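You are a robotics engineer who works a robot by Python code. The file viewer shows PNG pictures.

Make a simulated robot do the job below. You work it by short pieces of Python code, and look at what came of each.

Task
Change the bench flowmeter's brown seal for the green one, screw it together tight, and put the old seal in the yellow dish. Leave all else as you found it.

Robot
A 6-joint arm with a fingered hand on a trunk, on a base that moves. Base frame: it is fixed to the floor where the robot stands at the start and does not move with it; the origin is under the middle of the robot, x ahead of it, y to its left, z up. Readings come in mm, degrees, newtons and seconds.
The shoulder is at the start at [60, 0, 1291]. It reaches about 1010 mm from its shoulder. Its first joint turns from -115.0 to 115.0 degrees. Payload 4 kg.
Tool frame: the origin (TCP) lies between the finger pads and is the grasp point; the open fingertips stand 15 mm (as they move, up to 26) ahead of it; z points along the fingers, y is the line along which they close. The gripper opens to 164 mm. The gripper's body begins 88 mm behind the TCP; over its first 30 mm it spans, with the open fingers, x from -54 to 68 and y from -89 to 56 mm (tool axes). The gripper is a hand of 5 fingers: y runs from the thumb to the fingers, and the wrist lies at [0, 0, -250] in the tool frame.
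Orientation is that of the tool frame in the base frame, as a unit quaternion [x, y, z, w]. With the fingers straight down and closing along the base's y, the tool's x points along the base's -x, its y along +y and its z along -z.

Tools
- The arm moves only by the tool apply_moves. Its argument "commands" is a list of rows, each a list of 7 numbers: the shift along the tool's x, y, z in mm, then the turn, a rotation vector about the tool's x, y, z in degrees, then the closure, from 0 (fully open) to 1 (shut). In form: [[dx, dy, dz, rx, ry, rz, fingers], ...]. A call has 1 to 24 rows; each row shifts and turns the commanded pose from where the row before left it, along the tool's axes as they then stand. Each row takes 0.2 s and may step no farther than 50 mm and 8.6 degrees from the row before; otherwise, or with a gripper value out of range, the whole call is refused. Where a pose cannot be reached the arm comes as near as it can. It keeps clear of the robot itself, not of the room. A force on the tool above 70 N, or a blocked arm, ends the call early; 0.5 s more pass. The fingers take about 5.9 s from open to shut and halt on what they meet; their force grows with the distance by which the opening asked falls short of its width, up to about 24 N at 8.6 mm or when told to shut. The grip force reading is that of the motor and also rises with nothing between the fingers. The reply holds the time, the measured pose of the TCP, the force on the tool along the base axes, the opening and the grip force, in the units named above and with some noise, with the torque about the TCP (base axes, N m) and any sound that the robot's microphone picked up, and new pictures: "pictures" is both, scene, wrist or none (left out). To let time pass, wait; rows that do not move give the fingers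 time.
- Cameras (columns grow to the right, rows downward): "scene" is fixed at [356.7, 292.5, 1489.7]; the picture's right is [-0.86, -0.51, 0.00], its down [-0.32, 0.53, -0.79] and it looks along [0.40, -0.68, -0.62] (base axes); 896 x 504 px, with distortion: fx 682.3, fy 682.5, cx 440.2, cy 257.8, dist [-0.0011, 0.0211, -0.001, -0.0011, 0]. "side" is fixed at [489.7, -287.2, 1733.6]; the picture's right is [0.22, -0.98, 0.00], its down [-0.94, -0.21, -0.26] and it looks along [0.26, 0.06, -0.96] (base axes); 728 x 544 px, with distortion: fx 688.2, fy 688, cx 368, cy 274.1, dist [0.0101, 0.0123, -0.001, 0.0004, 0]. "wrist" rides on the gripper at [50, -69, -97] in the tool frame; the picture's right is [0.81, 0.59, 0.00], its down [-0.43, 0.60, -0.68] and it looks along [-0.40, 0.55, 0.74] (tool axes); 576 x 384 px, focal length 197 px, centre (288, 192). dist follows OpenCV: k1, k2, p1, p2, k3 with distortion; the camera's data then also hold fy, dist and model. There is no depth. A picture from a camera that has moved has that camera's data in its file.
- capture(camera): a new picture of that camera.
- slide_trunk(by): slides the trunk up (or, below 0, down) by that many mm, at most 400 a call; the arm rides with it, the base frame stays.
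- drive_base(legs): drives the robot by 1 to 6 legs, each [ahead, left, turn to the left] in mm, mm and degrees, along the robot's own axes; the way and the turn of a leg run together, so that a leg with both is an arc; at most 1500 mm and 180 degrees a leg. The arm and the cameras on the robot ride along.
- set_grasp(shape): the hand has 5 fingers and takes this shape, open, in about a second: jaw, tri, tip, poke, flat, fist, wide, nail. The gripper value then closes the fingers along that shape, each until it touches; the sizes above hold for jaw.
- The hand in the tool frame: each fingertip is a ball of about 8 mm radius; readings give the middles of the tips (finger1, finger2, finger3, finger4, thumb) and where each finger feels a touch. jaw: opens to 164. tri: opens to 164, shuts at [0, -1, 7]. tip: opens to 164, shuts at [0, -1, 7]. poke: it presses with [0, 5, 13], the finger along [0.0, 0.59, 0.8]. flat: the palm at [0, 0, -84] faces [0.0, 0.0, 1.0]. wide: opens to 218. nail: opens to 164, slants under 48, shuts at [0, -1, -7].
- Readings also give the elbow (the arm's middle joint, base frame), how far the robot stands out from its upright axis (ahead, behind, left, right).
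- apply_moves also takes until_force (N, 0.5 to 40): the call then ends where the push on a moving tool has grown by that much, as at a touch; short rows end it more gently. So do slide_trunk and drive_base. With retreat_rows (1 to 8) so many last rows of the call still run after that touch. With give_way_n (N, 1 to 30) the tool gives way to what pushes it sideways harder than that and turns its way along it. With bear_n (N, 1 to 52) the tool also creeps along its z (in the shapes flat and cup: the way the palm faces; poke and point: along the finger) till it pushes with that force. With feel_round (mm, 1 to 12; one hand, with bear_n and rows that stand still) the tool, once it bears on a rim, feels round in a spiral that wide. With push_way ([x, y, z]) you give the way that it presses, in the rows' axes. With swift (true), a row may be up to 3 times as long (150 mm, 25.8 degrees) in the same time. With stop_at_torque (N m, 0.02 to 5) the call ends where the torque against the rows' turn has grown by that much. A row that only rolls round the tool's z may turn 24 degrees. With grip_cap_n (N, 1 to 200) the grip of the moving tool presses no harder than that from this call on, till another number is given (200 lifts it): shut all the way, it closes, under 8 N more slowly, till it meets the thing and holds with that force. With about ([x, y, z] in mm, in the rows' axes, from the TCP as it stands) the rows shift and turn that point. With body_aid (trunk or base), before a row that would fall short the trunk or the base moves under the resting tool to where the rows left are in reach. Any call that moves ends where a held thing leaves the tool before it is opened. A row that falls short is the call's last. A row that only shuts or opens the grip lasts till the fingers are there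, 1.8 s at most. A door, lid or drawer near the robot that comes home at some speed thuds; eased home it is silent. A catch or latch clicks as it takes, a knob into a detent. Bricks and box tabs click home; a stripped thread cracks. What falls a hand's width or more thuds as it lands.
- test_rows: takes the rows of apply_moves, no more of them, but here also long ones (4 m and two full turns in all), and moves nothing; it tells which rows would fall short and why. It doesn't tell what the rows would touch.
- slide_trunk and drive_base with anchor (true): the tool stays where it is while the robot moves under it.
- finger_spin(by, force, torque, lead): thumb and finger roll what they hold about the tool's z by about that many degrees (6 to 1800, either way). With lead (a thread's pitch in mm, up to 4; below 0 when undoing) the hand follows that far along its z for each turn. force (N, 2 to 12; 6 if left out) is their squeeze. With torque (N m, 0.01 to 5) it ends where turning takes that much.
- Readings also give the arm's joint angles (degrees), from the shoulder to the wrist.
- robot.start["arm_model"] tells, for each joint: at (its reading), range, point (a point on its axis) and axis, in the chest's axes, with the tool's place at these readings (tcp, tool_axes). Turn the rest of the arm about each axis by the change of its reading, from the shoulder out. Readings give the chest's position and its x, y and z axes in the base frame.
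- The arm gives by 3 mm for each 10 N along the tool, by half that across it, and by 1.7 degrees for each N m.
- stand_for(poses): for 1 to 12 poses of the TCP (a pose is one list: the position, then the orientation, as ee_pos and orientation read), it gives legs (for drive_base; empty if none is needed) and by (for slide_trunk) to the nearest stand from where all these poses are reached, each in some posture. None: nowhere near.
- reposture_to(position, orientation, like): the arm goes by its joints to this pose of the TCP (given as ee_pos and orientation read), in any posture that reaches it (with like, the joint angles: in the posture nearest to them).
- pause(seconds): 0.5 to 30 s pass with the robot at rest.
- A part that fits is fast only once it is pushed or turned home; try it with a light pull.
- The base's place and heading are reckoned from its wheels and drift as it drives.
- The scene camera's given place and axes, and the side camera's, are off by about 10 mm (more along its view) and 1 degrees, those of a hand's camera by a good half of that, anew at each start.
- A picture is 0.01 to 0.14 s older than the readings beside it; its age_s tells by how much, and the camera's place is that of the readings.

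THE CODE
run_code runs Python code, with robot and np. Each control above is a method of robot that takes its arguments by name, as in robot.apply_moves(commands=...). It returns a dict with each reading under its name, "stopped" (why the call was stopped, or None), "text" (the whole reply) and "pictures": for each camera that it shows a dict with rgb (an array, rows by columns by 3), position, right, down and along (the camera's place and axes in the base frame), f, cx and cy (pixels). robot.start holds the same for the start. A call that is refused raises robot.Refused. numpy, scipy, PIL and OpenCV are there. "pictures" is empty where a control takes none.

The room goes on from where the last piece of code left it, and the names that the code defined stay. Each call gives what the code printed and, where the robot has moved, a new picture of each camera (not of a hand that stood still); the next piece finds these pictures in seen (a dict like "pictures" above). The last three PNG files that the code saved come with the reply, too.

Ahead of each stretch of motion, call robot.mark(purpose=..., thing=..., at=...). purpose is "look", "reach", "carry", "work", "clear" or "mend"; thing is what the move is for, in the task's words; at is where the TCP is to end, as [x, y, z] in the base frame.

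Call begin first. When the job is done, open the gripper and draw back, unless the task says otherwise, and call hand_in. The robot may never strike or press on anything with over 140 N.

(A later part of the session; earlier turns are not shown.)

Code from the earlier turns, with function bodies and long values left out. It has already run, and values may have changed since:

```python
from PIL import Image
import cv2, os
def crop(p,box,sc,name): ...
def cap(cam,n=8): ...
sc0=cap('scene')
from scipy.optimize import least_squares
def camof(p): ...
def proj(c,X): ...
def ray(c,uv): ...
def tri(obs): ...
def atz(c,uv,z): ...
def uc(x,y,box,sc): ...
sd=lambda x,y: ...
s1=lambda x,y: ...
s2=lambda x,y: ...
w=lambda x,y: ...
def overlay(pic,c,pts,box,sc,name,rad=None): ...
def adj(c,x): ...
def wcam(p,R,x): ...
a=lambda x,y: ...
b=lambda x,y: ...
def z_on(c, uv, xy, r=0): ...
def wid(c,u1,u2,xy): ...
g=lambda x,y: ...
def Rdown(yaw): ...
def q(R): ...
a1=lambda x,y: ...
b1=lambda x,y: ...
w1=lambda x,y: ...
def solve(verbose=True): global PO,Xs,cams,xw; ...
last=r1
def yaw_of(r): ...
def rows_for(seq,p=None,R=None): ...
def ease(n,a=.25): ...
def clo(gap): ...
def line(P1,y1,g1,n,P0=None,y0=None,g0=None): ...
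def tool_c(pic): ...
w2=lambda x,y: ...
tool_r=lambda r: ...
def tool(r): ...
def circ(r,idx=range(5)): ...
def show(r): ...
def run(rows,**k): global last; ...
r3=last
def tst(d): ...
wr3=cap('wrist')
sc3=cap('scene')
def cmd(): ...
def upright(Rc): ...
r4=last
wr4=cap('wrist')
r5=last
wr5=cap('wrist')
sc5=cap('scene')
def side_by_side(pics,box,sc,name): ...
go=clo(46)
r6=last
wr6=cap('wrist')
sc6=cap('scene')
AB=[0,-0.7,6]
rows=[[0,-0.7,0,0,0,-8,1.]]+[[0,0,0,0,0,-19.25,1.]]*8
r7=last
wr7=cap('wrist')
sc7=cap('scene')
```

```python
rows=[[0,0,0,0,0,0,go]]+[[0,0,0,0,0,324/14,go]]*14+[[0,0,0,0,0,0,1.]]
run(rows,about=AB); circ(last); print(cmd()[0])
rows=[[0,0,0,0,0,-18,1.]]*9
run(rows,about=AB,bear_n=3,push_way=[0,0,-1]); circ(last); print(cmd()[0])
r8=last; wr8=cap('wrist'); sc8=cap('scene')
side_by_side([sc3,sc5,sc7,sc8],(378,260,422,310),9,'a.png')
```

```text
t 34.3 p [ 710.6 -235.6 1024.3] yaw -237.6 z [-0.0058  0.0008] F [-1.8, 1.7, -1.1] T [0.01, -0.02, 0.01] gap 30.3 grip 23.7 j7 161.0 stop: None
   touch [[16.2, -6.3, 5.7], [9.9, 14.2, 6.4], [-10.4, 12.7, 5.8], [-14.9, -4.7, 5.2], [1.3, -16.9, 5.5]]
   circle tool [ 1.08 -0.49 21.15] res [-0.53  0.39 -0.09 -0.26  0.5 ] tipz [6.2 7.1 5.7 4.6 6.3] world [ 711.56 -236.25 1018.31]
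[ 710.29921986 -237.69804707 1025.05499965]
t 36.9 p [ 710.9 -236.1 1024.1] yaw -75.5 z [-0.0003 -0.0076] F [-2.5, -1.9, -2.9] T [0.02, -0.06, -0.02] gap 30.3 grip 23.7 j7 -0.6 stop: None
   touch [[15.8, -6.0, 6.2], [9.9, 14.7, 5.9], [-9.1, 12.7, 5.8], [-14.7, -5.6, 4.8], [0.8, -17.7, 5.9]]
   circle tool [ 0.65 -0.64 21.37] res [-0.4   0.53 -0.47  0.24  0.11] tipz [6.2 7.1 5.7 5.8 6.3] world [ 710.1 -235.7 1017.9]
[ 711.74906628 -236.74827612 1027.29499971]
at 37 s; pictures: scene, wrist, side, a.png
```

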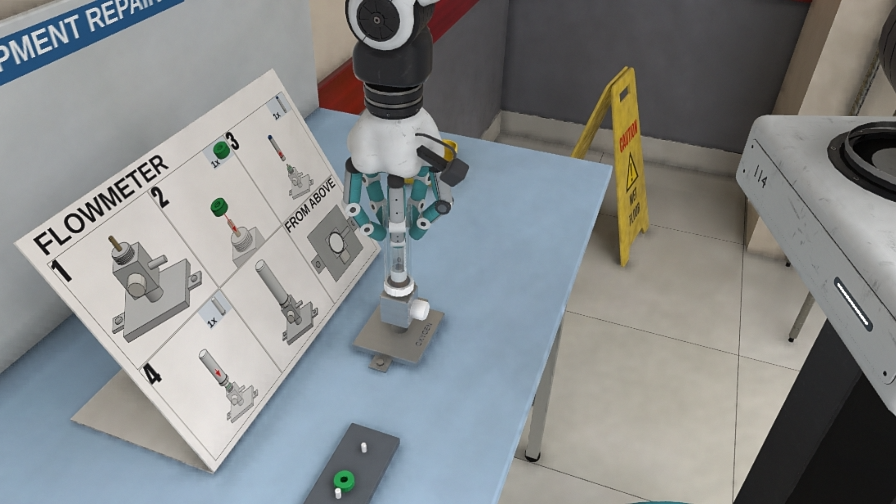

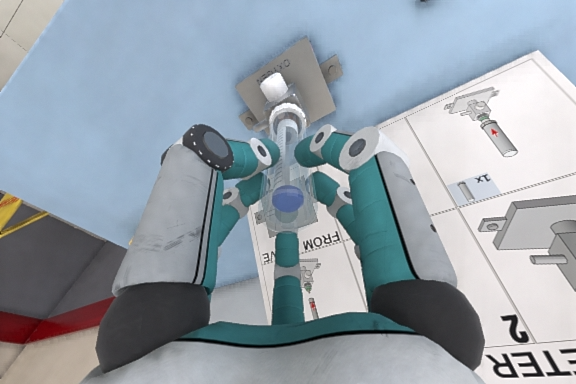

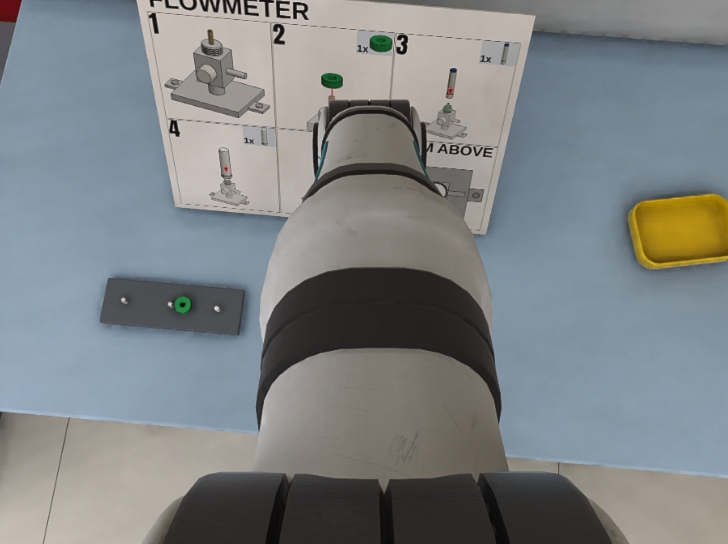

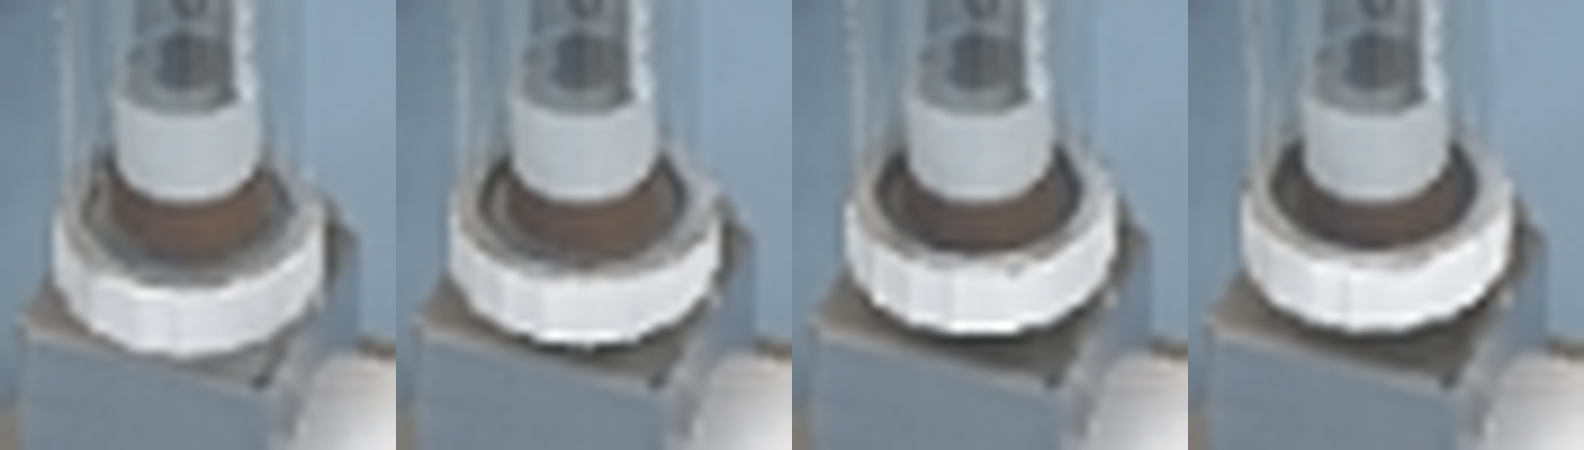

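```python
AB=[0.3,-0.6,6]
rows=[[-0.3,-0.4,0,0,0,-8,1.]]+[[0,0,0,0,0,-19.25,1.]]*8
run(rows,about=AB,bear_n=3,push_way=[0,0,-1]); circ(last); print(cmd()[0])
r9=last; wr9=cap('wrist'); sc9=cap('scene')
side_by_side([sc3,sc7,sc8,sc9],(378,260,422,310),9,'a.png')
```

```text
t 39.5 p [ 710.5 -236.5 1024.5] yaw 86.5 z [-0.0021  0.0028] F [0.4, 3.1, -0.9] T [-0.03, 0.04, -0.03] gap 30.3 grip 24.1 j7 -163.3 stop: None
   touch [[15.0, -6.2, 6.5], [10.0, 14.0, 6.3], [-9.5, 12.5, 6.0], [-14.7, -5.6, 4.5], [1.0, -16.5, 6.1]]
   circle tool [ 0.83 -0.55 21.28] res [-0.45  0.45 -0.28 -0.01  0.29] tipz [6.2 7.1 6.3 5.1 6.3] world [ 710.97 -237.34 1018.29]
[ 710.19853585 -236.74774254 1027.77499945]
at 40 s; pictures: scene, wrist, side, a.png
```

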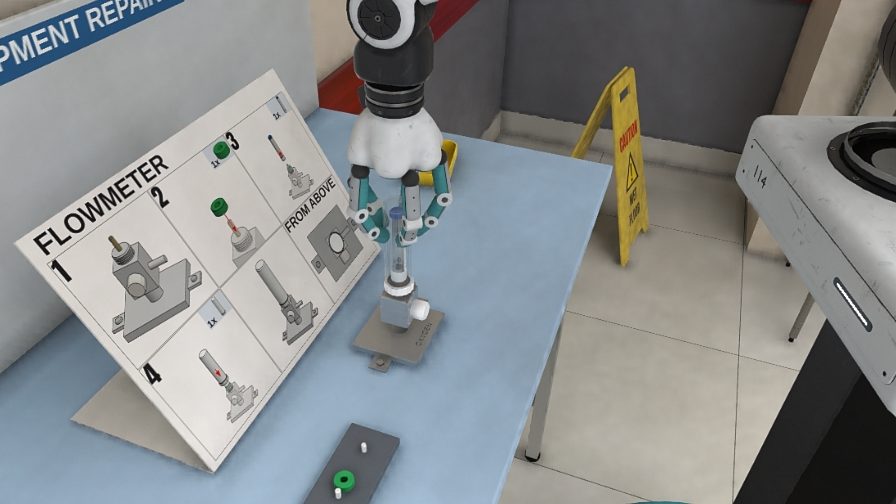

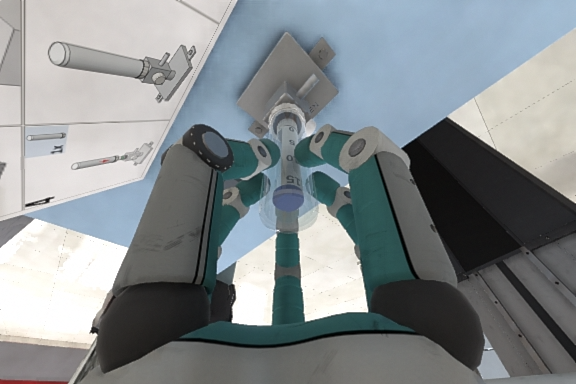

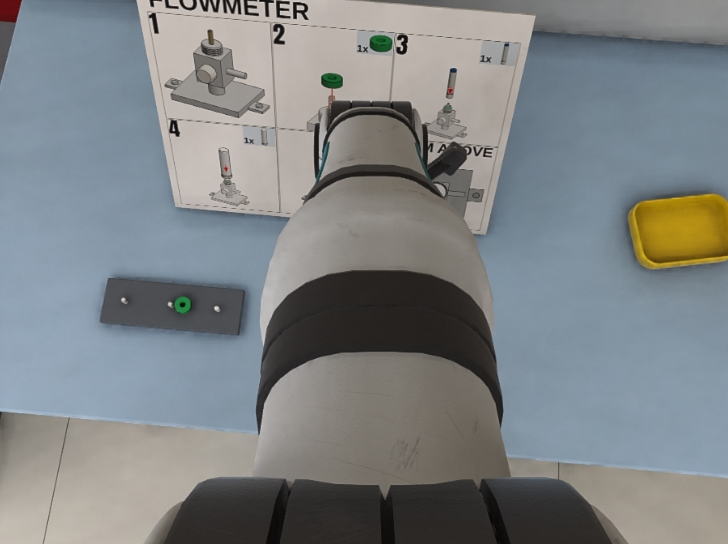

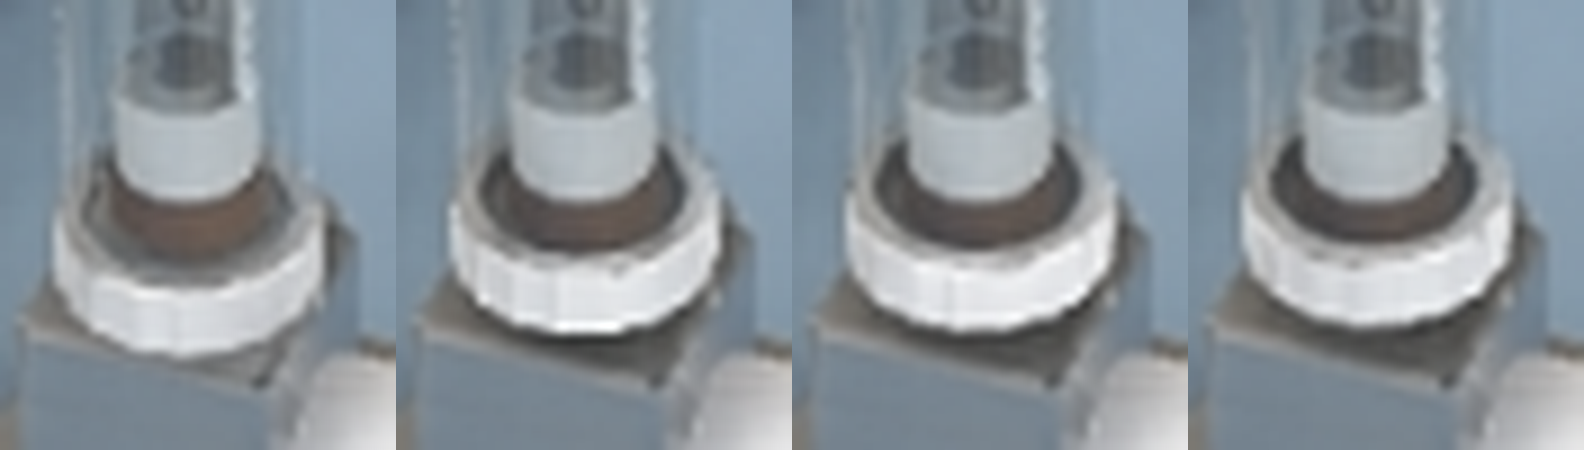

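```python
AB=[0,-0.6,6]
rows=[[0,0,0,0,0,0,go]]+[[0,0,0,0,0,324/14,go]]*14+[[0,0,0,0,0,0,1.]]
run(rows,about=AB); circ(last); print(cmd()[0])
r10=last; wr10=cap('wrist'); sc10=cap('scene')
rows=[[0,0,0,0,0,-18,1.]]*9
run(rows,about=AB,bear_n=3,push_way=[0,0,-1]); circ(last); print(cmd()[0])
r11=last; wr11=cap('wrist'); sc11=cap('scene')
side_by_side([sc3,sc9,sc10,sc11],(378,240,422,310),9,'a.png')
```

```text
t 45.6 p [ 710.6 -236.2 1028.2] yaw -237.7 z [-0.0015 -0.0021] F [1.1, -0.5, 0.3] T [0.01, 0.0, 0.0] gap 29.0 grip 24.0 j7 161.2 stop: None
   touch [[15.8, -5.1, 6.1], [9.1, 12.6, 5.9], [-10.5, 13.4, 6.3], [-15.9, -5.6, 5.3], [0.7, -17.2, 5.9]]
   circle tool [ 0.41 -0.91 21.35] res [-0.02  0.21 -0.31  0.29 -0.16] tipz [5.9 5.5 6.3 5.  6.3] world [ 711.62 -236.05 1022.41]
[ 710.29862392 -237.0481027  1027.37499956]
t 48.1 p [ 710.8 -235.7 1032.3] yaw -75.5 z [0.0032 0.0009] F [0.4, -0.5, 0.0] T [-0.01, 0.0, 0.02] gap 29.0 grip 23.7 j7 -0.9 stop: None
   touch [[16.3, -4.9, 6.3], [8.9, 13.4, 6.2], [-10.0, 12.1, 5.3], [-15.7, -5.0, 5.3], [1.3, -16.5, 6.1]]
   circle tool [-0.47 -0.79 21.1 ] res [-0.64  0.84 -0.68  0.26  0.21] tipz [6.4 5.5 6.3 5.3 6.3] world [ 710.15 -236.36 1026.36]
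[ 711.04889124 -236.89834418 1032.28499969]
at 48 s; pictures: scene, wrist, side, a.png
```

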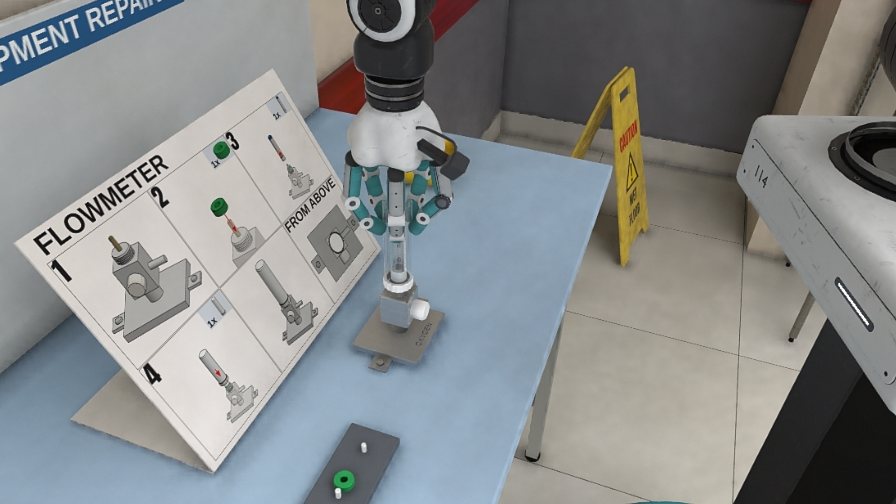

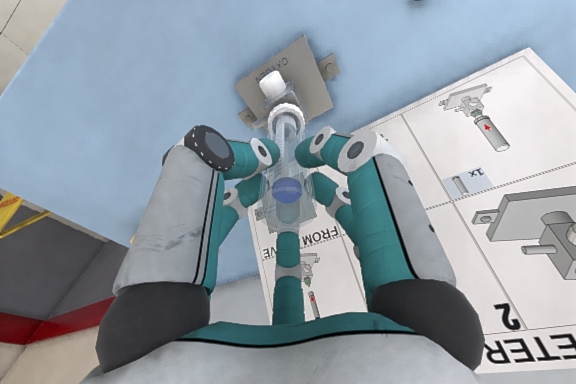

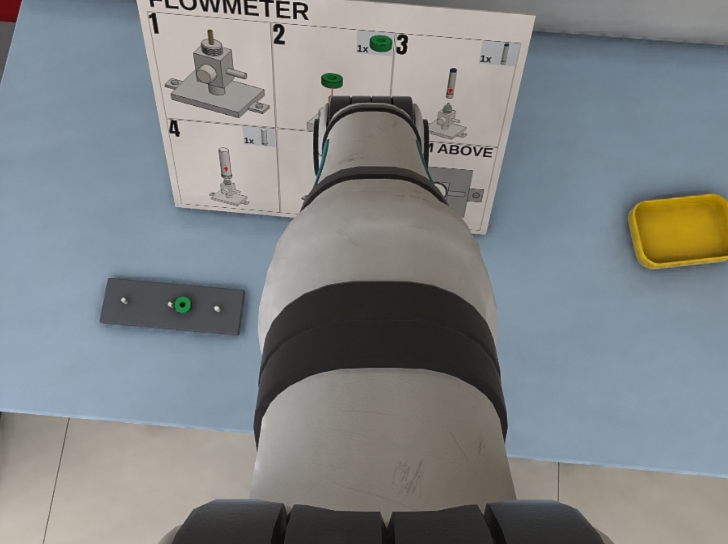

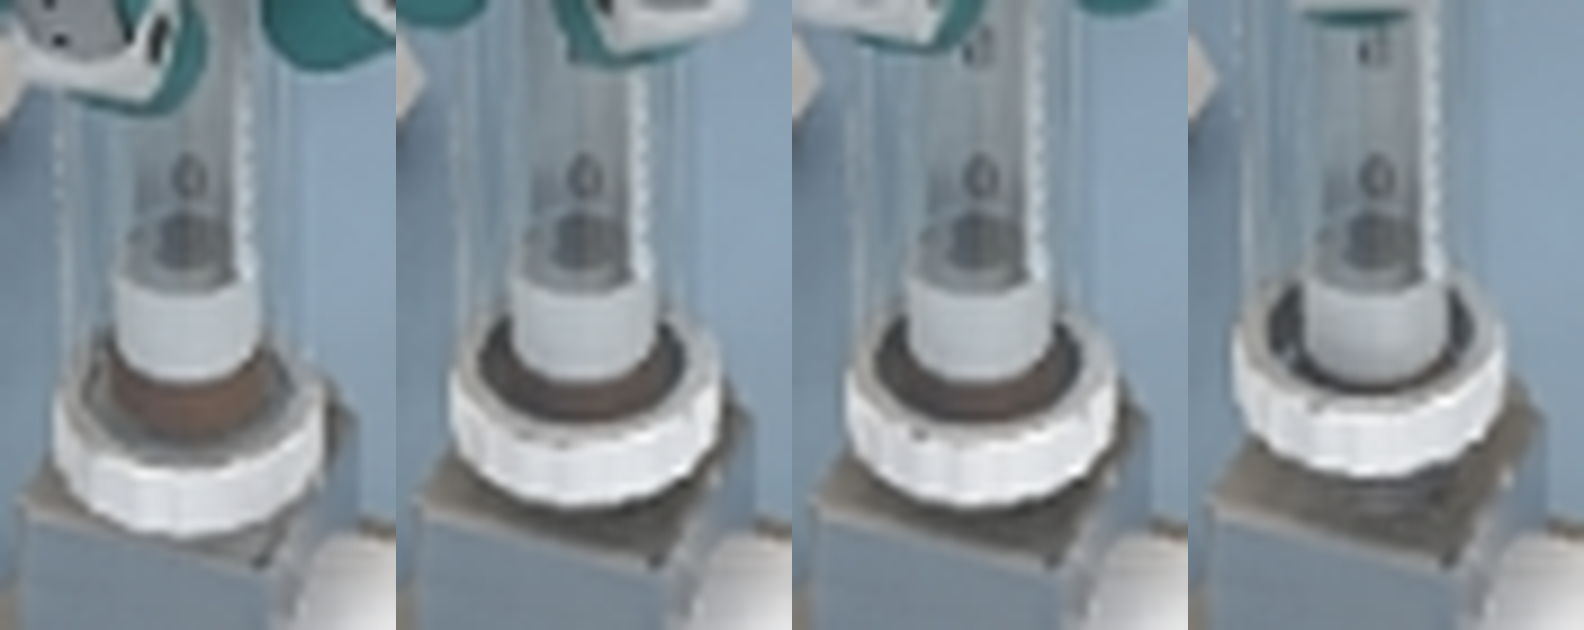

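```python
def cyaw(R):
    y=np.degrees(np.arctan2(-R[0,1],R[1,1])); return y+360*np.round((yaw_of(last)-y)/360)
from scipy.ndimage import gaussian_filter1d
def path(pts,yaw1,g1,n,g0=None,rnd=12,yspan=(0,1),gspan=(0,1)):
    """rows along a rounded polyline from the commanded pose"""
    p,R=cmd(); y0=cyaw(R); yaw1=y0 if yaw1 is None else yaw1; g0=g1 if g0 is None else g0
    W=np.array([p]+[[p[i] if v is None else v for i,v in enumerate(q_)] for q_ in pts],float)
    L=np.r_[0,np.cumsum(np.linalg.norm(np.diff(W,axis=0),axis=1))]
    s=np.linspace(0,L[-1],600); D=np.c_[[np.interp(s,L,W[:,i]) for i in range(3)]].T
    if len(pts)>1:
        E=np.r_[2*D[0]-D[:0:-1],D,2*D[-1]-D[-2::-1]]
        D=gaussian_filter1d(E,rnd/(s[1]-s[0]),axis=0)[599:1199]
    seq=[]
    for i,u in enumerate(ease(n)):
        P_=np.array([np.interp(u,np.linspace(0,1,600),D[:,k]) for k in range(3)]); t=(i+1)/n
        seq.append((P_,y0+(yaw1-y0)*np.clip((t-yspan[0])/(yspan[1]-yspan[0]),0,1),g0+(g1-g0)*np.clip((t-gspan[0])/(gspan[1]-gspan[0]),0,1)))
    return rows_for(seq,p,R)
PC=np.array([668.,-492.])
robot.mark(purpose='carry',thing='flowmeter cover',at=[668,-492,948])
run(path([[None,None,1160]],None,1.,12)); circ(last)
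r12=last; wr12=cap('wrist'); sc12=cap('scene')
side_by_side([sc0,sc12],(365,150,435,330),6,'a.png')
crop(wr12,(240,50,340,170),8,'b.png')
```

```text
t 51.4 p [ 710.2 -235.5 1159.7] yaw -75.6 z [ 0.0031 -0.0005] F [-0.7, 0.2, 0.4] T [0.0, -0.05, 0.02] gap 29.0 grip 24.3 j7 -0.8 stop: None
   touch [[16.2, -5.7, 5.5], [9.6, 12.8, 5.9], [-9.7, 12.8, 6.5], [-16.1, -4.5, 5.4], [0.9, -16.9, 6.4]]
   circle tool [-0.38 -0.76 21.06] res [-0.67  0.81 -0.61  0.17  0.29] tipz [6.4 5.5 6.3 5.4 6.3] world [ 709.62 -236.08 1153.68]
at 51 s; pictures: scene, wrist, side, a.png, b.png
```

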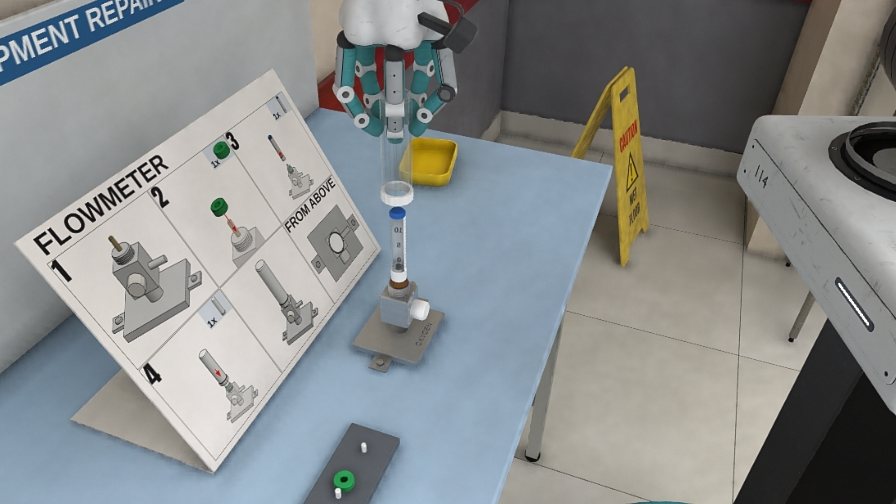

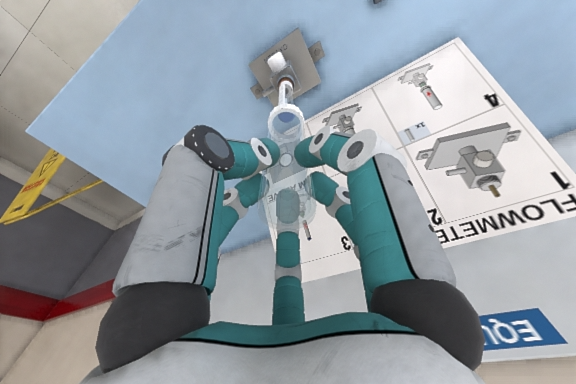

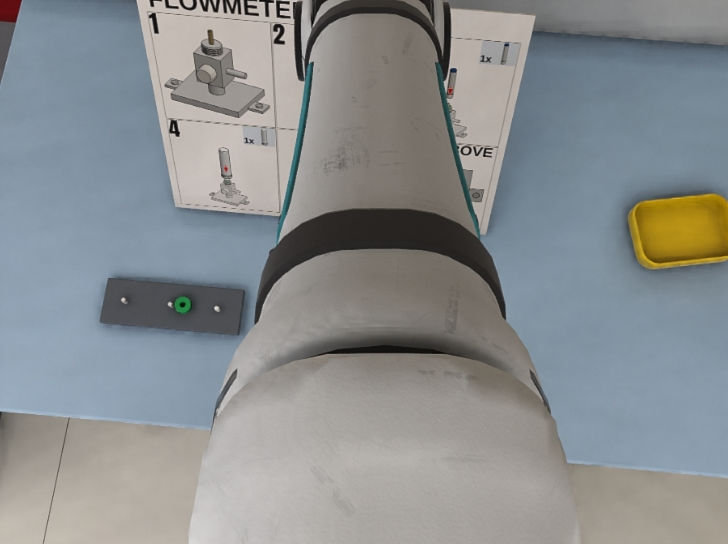

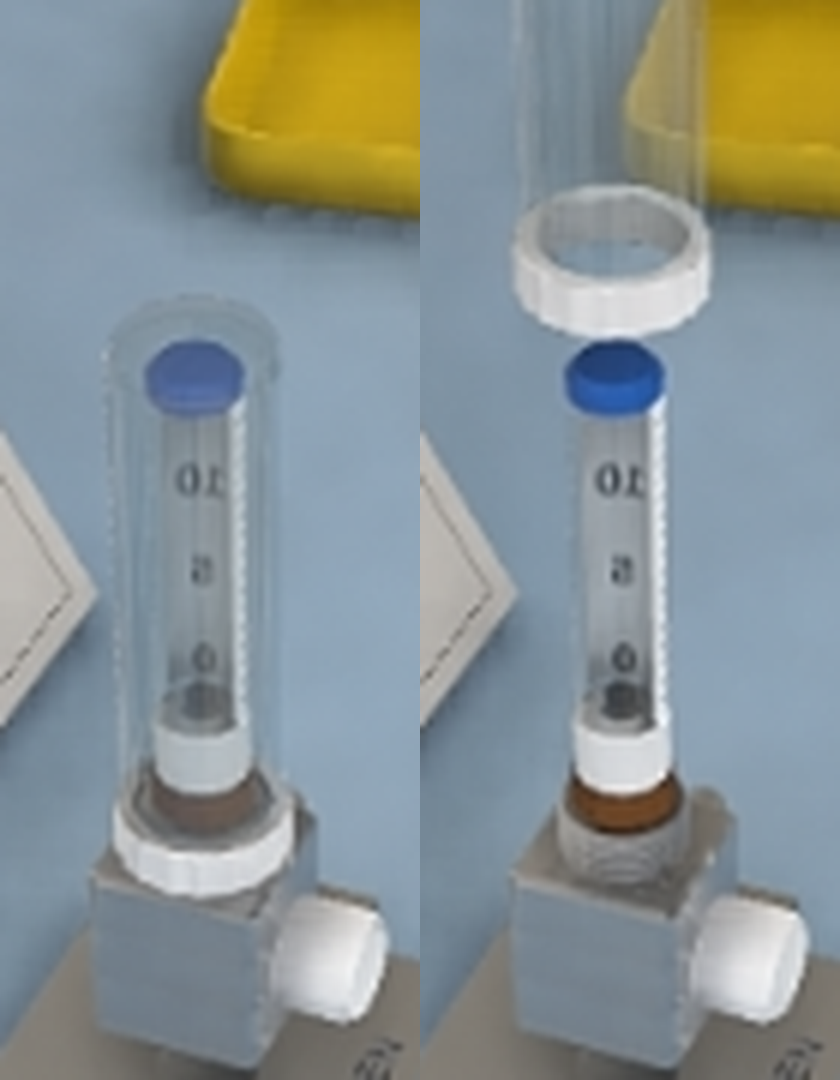

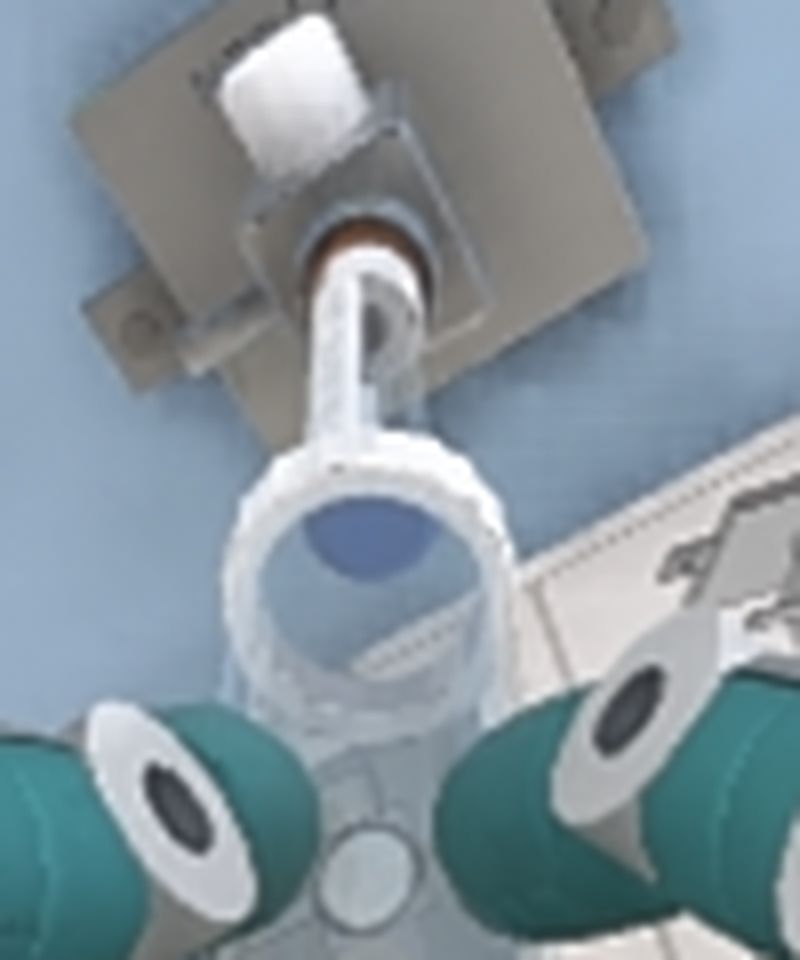

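```python
rows=path([[700,-300,1160],[668,-492,1010],[668,-492,957]],-55,1.,14,rnd=18)
print(np.abs(rows).max(0))
run(rows)
run([[0,0,2,0,0,0,1.]]*8,until_force=2.5); circ(last); print(cmd()[0])
r13=last; wr13=cap('wrist'); sc13=cap('scene')
crop(sc13,(450,130,560,280),6,'a.png')
```

```text
[27.31841447 16.10373385 25.55696556  0.0055282   0.00150444  1.46482262  1.        ]
t 55.1 p [ 668.1 -489.9  958.4] yaw -55.3 z [-0.0025  0.0003] F [0.5, 1.1, -0.4] T [0.01, 0.01, -0.03] gap 29.0 grip 23.9 j7 -52.9 stop: None
   touch [[15.9, -6.1, 5.5], [9.1, 13.0, 4.8], [-11.1, 13.1, 5.5], [-16.2, -5.3, 4.9], [0.6, -16.9, 5.9]]
t 57.1 p [ 667.7 -490.8  946.7] yaw -55.3 z [-0.0025 -0.0016] F [-0.2, 0.0, -0.2] T [0.01, 0.02, 0.02] gap 29.0 grip 24.1 j7 -52.9 stop: stopped in row 7: the force on the tool changed by as much as was asked; the commanded pose now lies on the row's line, as far along as the tool got
   touch [[16.0, -6.3, 5.5], [8.6, 12.8, 4.9], [-10.7, 12.1, 6.6], [-16.1, -4.6, 5.3], [1.4, -16.7, 5.9]]
   stopped in row 7 the force on the tool changed by as much as was asked; the commanded pose now lies on the row's line, as far along as the tool got
   circle tool [-0.14 -0.63 21.51] res [ 0.02  0.01 -0.04  0.05 -0.04] tipz [5.7 4.9 6.5 5.2 6.3] world [ 667.28 -491.28  940.98]
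[ 668.19852817 -491.75065482  946.49499979]
at 57 s; pictures: scene, wrist, side, a.png
```

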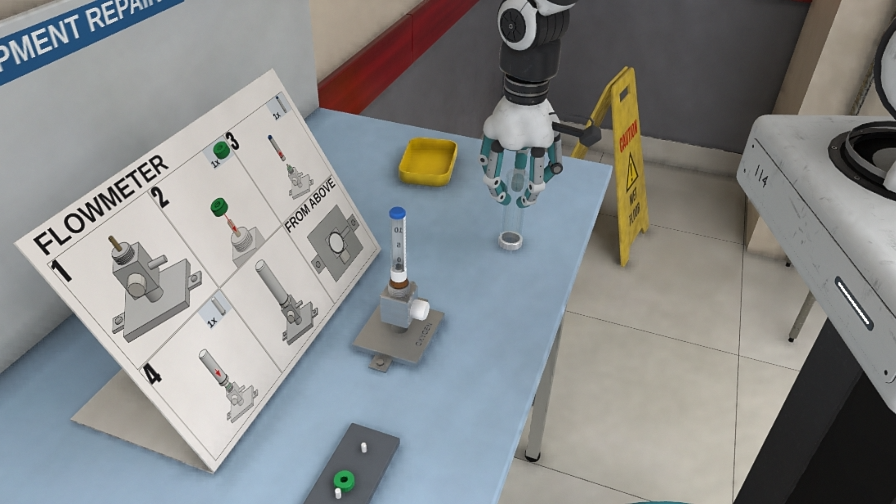

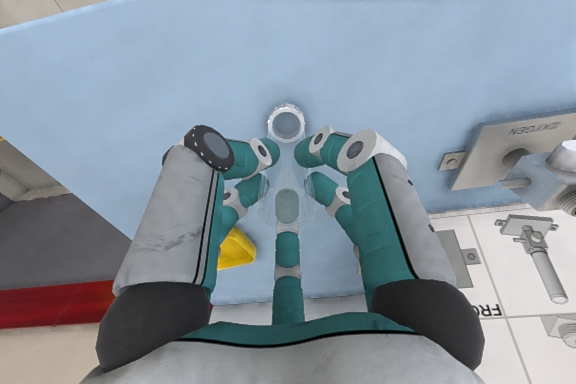

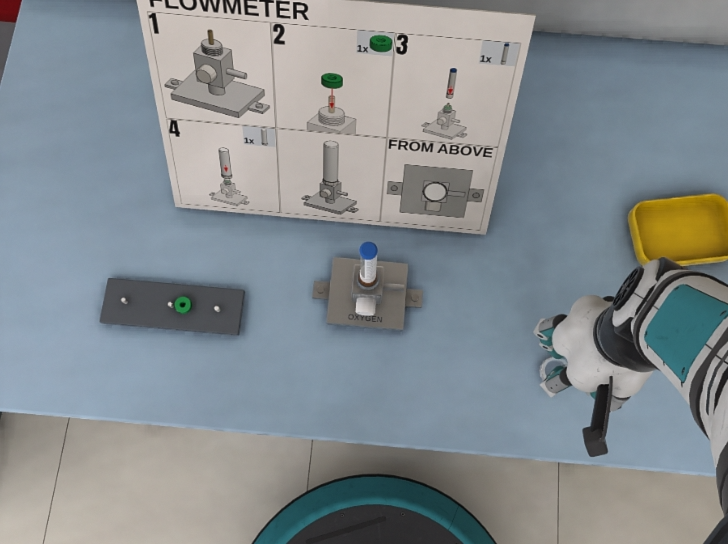

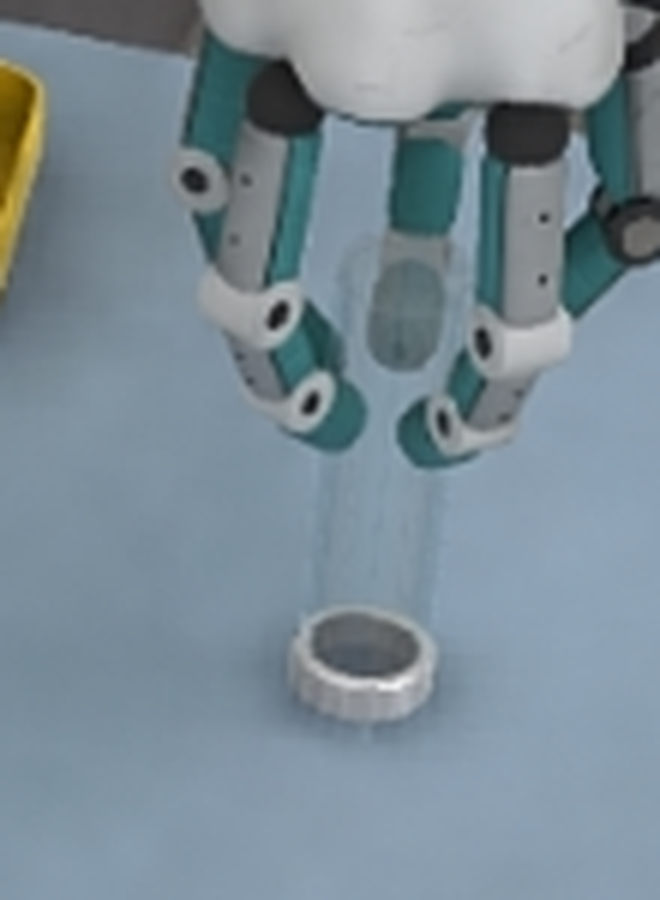

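```python
AXC=np.array([711.2,-236.8]); GC=np.array([0,-0.8,0])
def over(xy,yaw,gc=GC): return (np.array(xy)-(Rdown(yaw)@gc)[:2]).tolist()
pC,RC=cmd(); PCOV=(pC+RC@np.array([-0.2,-0.7,0]))[:2]; print(PCOV)
robot.mark(purpose='clear',thing='flowmeter cover',at=[668,-492,1005])
run([[0,0,0,0,0,0,clo(50)]])
robot.mark(purpose='reach',thing='flowmeter inner tube',at=[711,-237,1008])
xy=over(AXC,-40)
rows=path([[None,None,1030],[700,-300,1085],[*xy,1085],[*xy,1008]],-40,clo(28),20,g0=clo(50),gspan=(.8,1),rnd=10)
run(rows)
r14=last; wr14=cap('wrist'); sc14=cap('scene')
crop(wr14,(225,50,350,240),6,'b.png')
```

```text
[ 667.73913341 -492.3154171 ]
t 58.4 p [ 667.6 -490.8  946.8] yaw -55.3 z [-0.0024 -0.0015] F [0.0, 0.1, 0.3] T [-0.03, 0.01, -0.01] gap 50.9 grip 0.1 j7 -52.9 stop: None
   mean force [0.13, 0.07, 0.37]
t 62.9 p [ 709.6 -234.9 1010. ] yaw -40.1 z [-0.0018  0.0002] F [0.5, 0.8, -0.1] T [0.02, 0.0, 0.01] gap 31.6 grip 2.5 j7 -36.0 stop: None
at 63 s; pictures: scene, wrist, side, b.png
```

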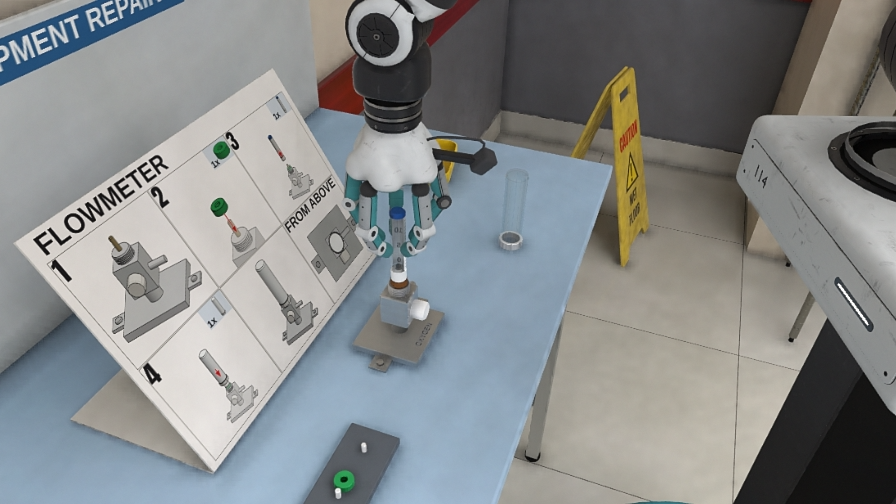

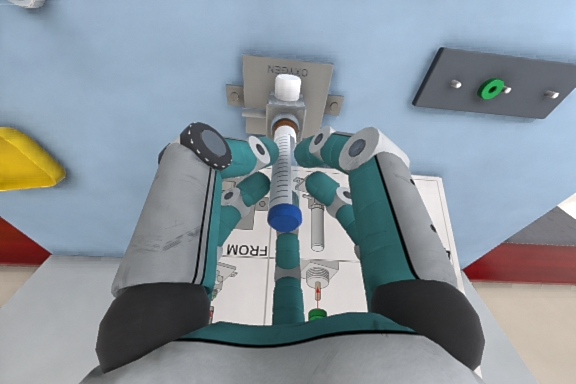

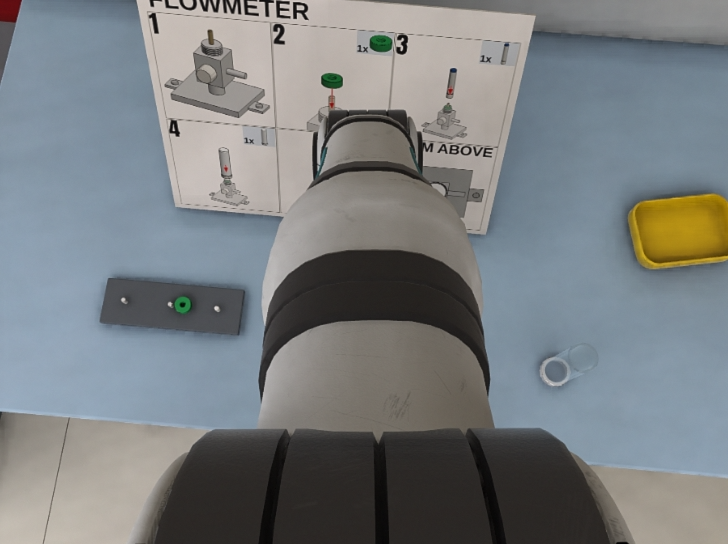

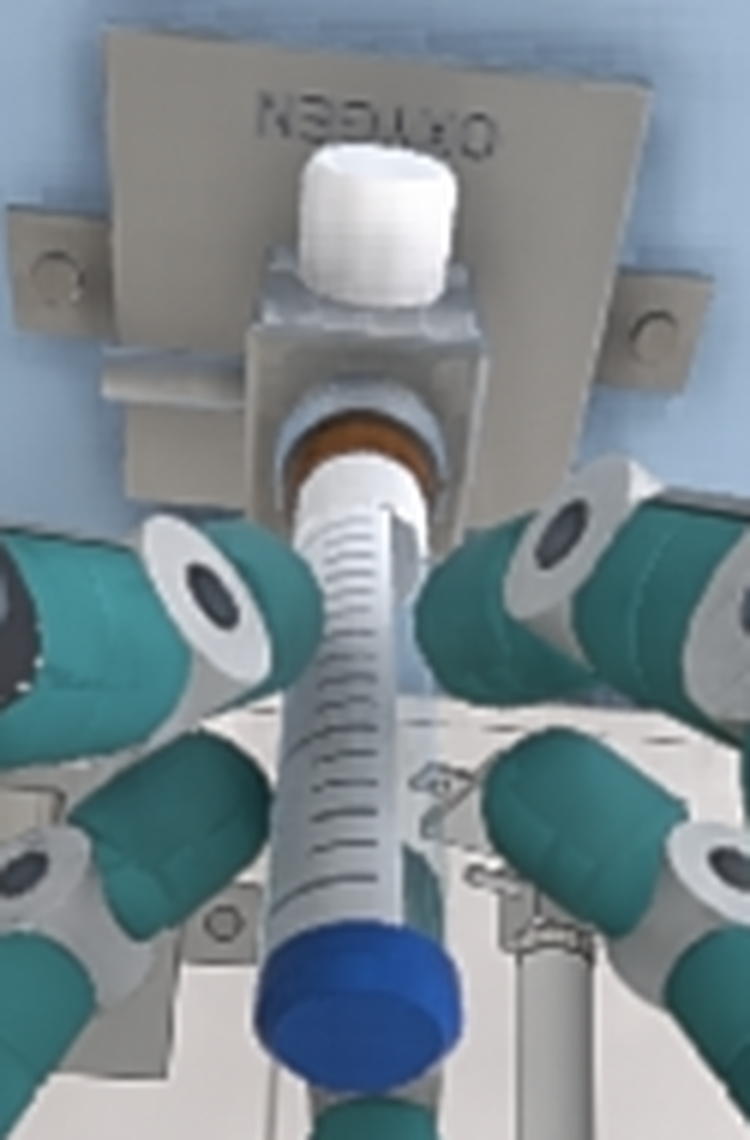

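```python
from scipy.ndimage import map_coordinates
from scipy.spatial import ConvexHull
def contour(pic,score,seed,thr,up=8,half=45):
    x0,y0=int(seed[0])-half,int(seed[1])-half; x0=max(x0,0); y0=max(y0,0)
    s=score(pic['f32'][y0:y0+2*half,x0:x0+2*half]).astype(np.float32)
    s=cv2.resize(s,None,fx=up,fy=up,interpolation=cv2.INTER_CUBIC)
    cs,_=cv2.findContours((s>thr).astype(np.uint8),cv2.RETR_EXTERNAL,cv2.CHAIN_APPROX_NONE)
    c_=max(cs,key=lambda c_:cv2.pointPolygonTest(c_,((seed[0]-x0)*up,(seed[1]-y0)*up),True))
    return (c_[:,0,:]+.5)/up+[x0,y0]
TH=np.radians(np.arange(0,360,6))
def cyl_pts(x,y,z0,z1,r): return np.vstack([np.c_[x+r*np.cos(TH),y+r*np.sin(TH),z+0*TH] for z in (z0,z1)])
def hull_d(c,P_,uv):
    H=ConvexHull(proj(c,P_)); return (uv@H.equations[:,:2].T+H.equations[:,2]).max(1)
CT=wcam(np.zeros(3),np.eye(3),xw)
blue=lambda f:(f[...,2]-f[...,1])
for nm,pic,r_,seed in [('3',wr3,r3,(285,207)),('4',wr4,r4,(285,205)),('5',wr5,r5,(285,204)),('6',wr6,r6,(286,202)),('7',wr7,r7,(286,202)),('8',wr8,r8,(287,199)),('9',wr9,r9,(287,199)),('14',wr14,r14,(285,218))]:
    v=blue(pic['f32'][seed[1],seed[0]]); uv=contour(pic,blue,seed,(v+12)/2)[::5]
    s=least_squares(lambda x:hull_d(CT,cyl_pts(x[0],x[1],x[2]+.7,x[2]+4.5,9.3),uv),[0,0,-25.],loss='soft_l1',f_scale=.3)
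    print(nm,s.x.round(2),np.std(s.fun).round(2),'top z',(tool(r_)[0][2]-s.x[2]).round(1))
```

```text
3 [ -8.48   7.44 -15.05] 2.13 top z 1033.8
4 [ -4.41   3.14 -19.05] 0.71 top z 1038.5
5 [-10.02  11.16 -10.6 ] 2.2 top z 1030.6
6 [ -2.8    3.73 -16.59] 0.77 top z 1039.1
7 [-9.12 13.17 -6.6 ] 1.71 top z 1029.3
8 [ -1.68   3.58 -14.51] 0.42 top z 1038.6
9 [-12.25  19.56   2.37] 1.93 top z 1022.1
14 [ -2.4    1.95 -30.  ] 0.59 top z 1040.0
at 63 s; pictures: none, as the robot has not moved
```

```python
run([[0,0,0,0,0,0,1.]],grip_cap_n=14); circ(last); print(cmd()[0])
r15=last; wr15=cap('wrist'); sc15=cap('scene')
side_by_side([wr14,wr15],(225,50,350,240),6,'b.png')
```

```text
t 63.7 p [ 709.8 -235.1 1010.1] yaw -40.1 z [-0.0013  0.0002] F [-0.1, 0.1, 0.1] T [0.0, -0.02, 0.03] gap 28.7 grip 14.3 j7 -36.0 stop: None
   mean force [0.09, 0.07, -0.17]
   touch [[9.1, -3.3, 3.1], [5.6, 7.3, 3.2], [-5.4, 6.5, 1.5], [-7.6, -2.9, 3.1], [-0.8, -10.0, 3.0]]
   circle tool [ 0.01 -0.57 14.33] res [-0.33  0.    0.38 -0.55  0.5 ] tipz [3.  3.4 2.1 2.  3.1] world [ 709.41 -235.49 1007.38]
[ 712.00033204 -235.99939887 1008.29499992]
at 64 s; pictures: scene, wrist, side, b.png
```

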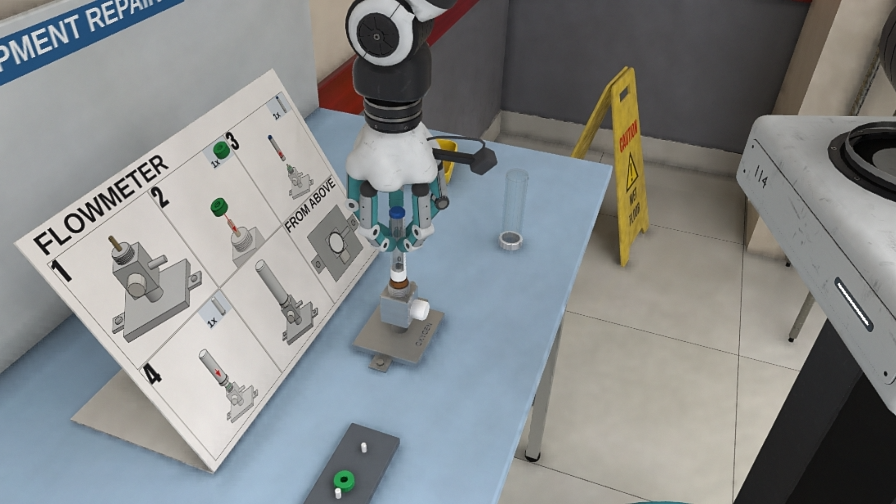

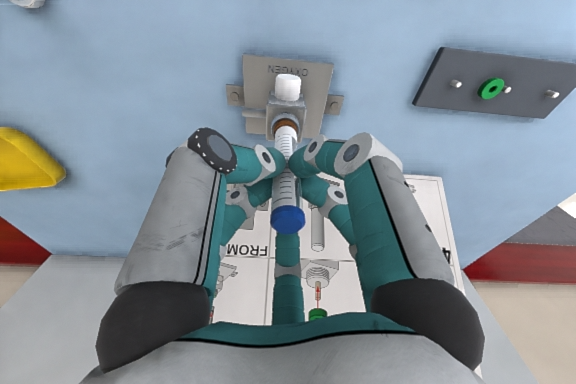

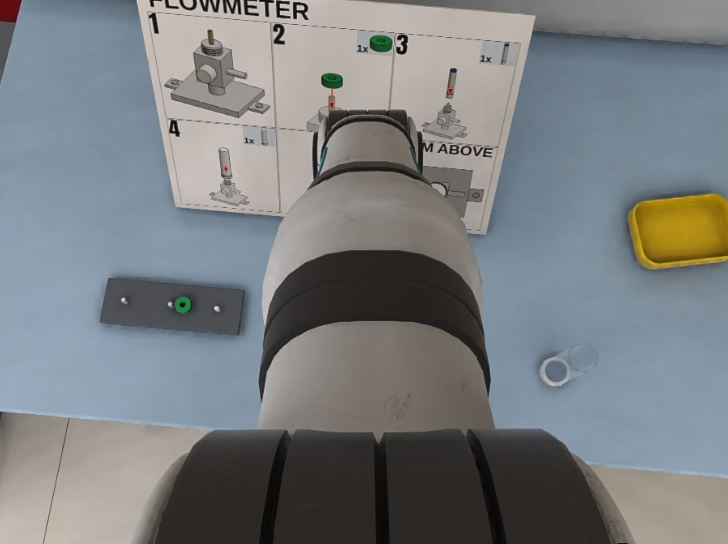

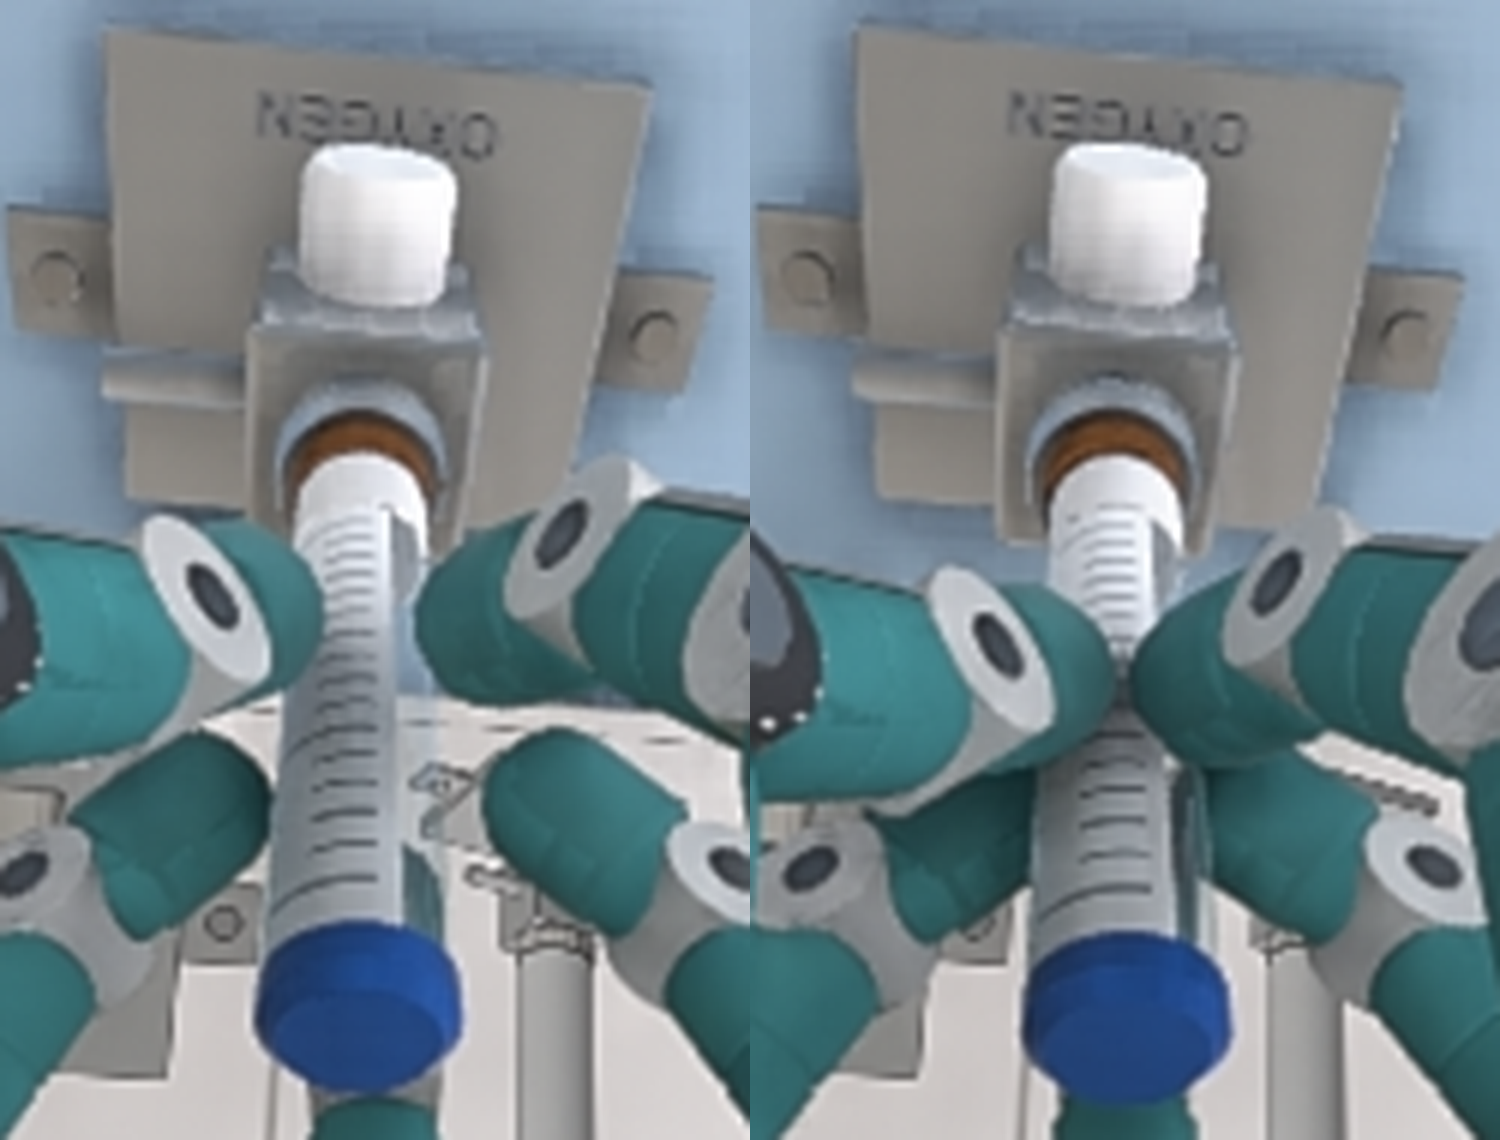

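```python
robot.mark(purpose='carry',thing='flowmeter inner tube',at=[640,-376,914])
run([[0,0,-4.5,0,0,0,1.]]*8,until_force=10); circ(last)
r16=last; wr16=cap('wrist'); sc16=cap('scene')
side_by_side([wr15,wr16],(225,50,350,240),6,'b.png')
side_by_side([sc15,sc16],(370,220,440,330),9,'a.png')
```

```text
t 66.2 p [ 710.2 -234.5 1044.7] yaw -40.1 z [ 0.0018 -0.001 ] F [-0.2, -0.9, -0.1] T [0.01, 0.02, -0.04] gap 28.2 grip 14.0 j7 -36.0 stop: None
   touch [[9.0, -2.6, 4.0], [3.7, 7.1, 3.1], [-4.6, 5.6, 1.9], [-7.8, -3.0, 3.0], [-0.3, -9.8, 3.7]]
   circle tool [-0.19 -0.73 14.64] res [ 0.02 -0.06  0.09 -0.07  0.03] tipz [2.1 3.4 2.1 3.6 3.1] world [ 709.86 -235.14 1041.87]
at 66 s; pictures: scene, wrist, side, b.png, a.png
```

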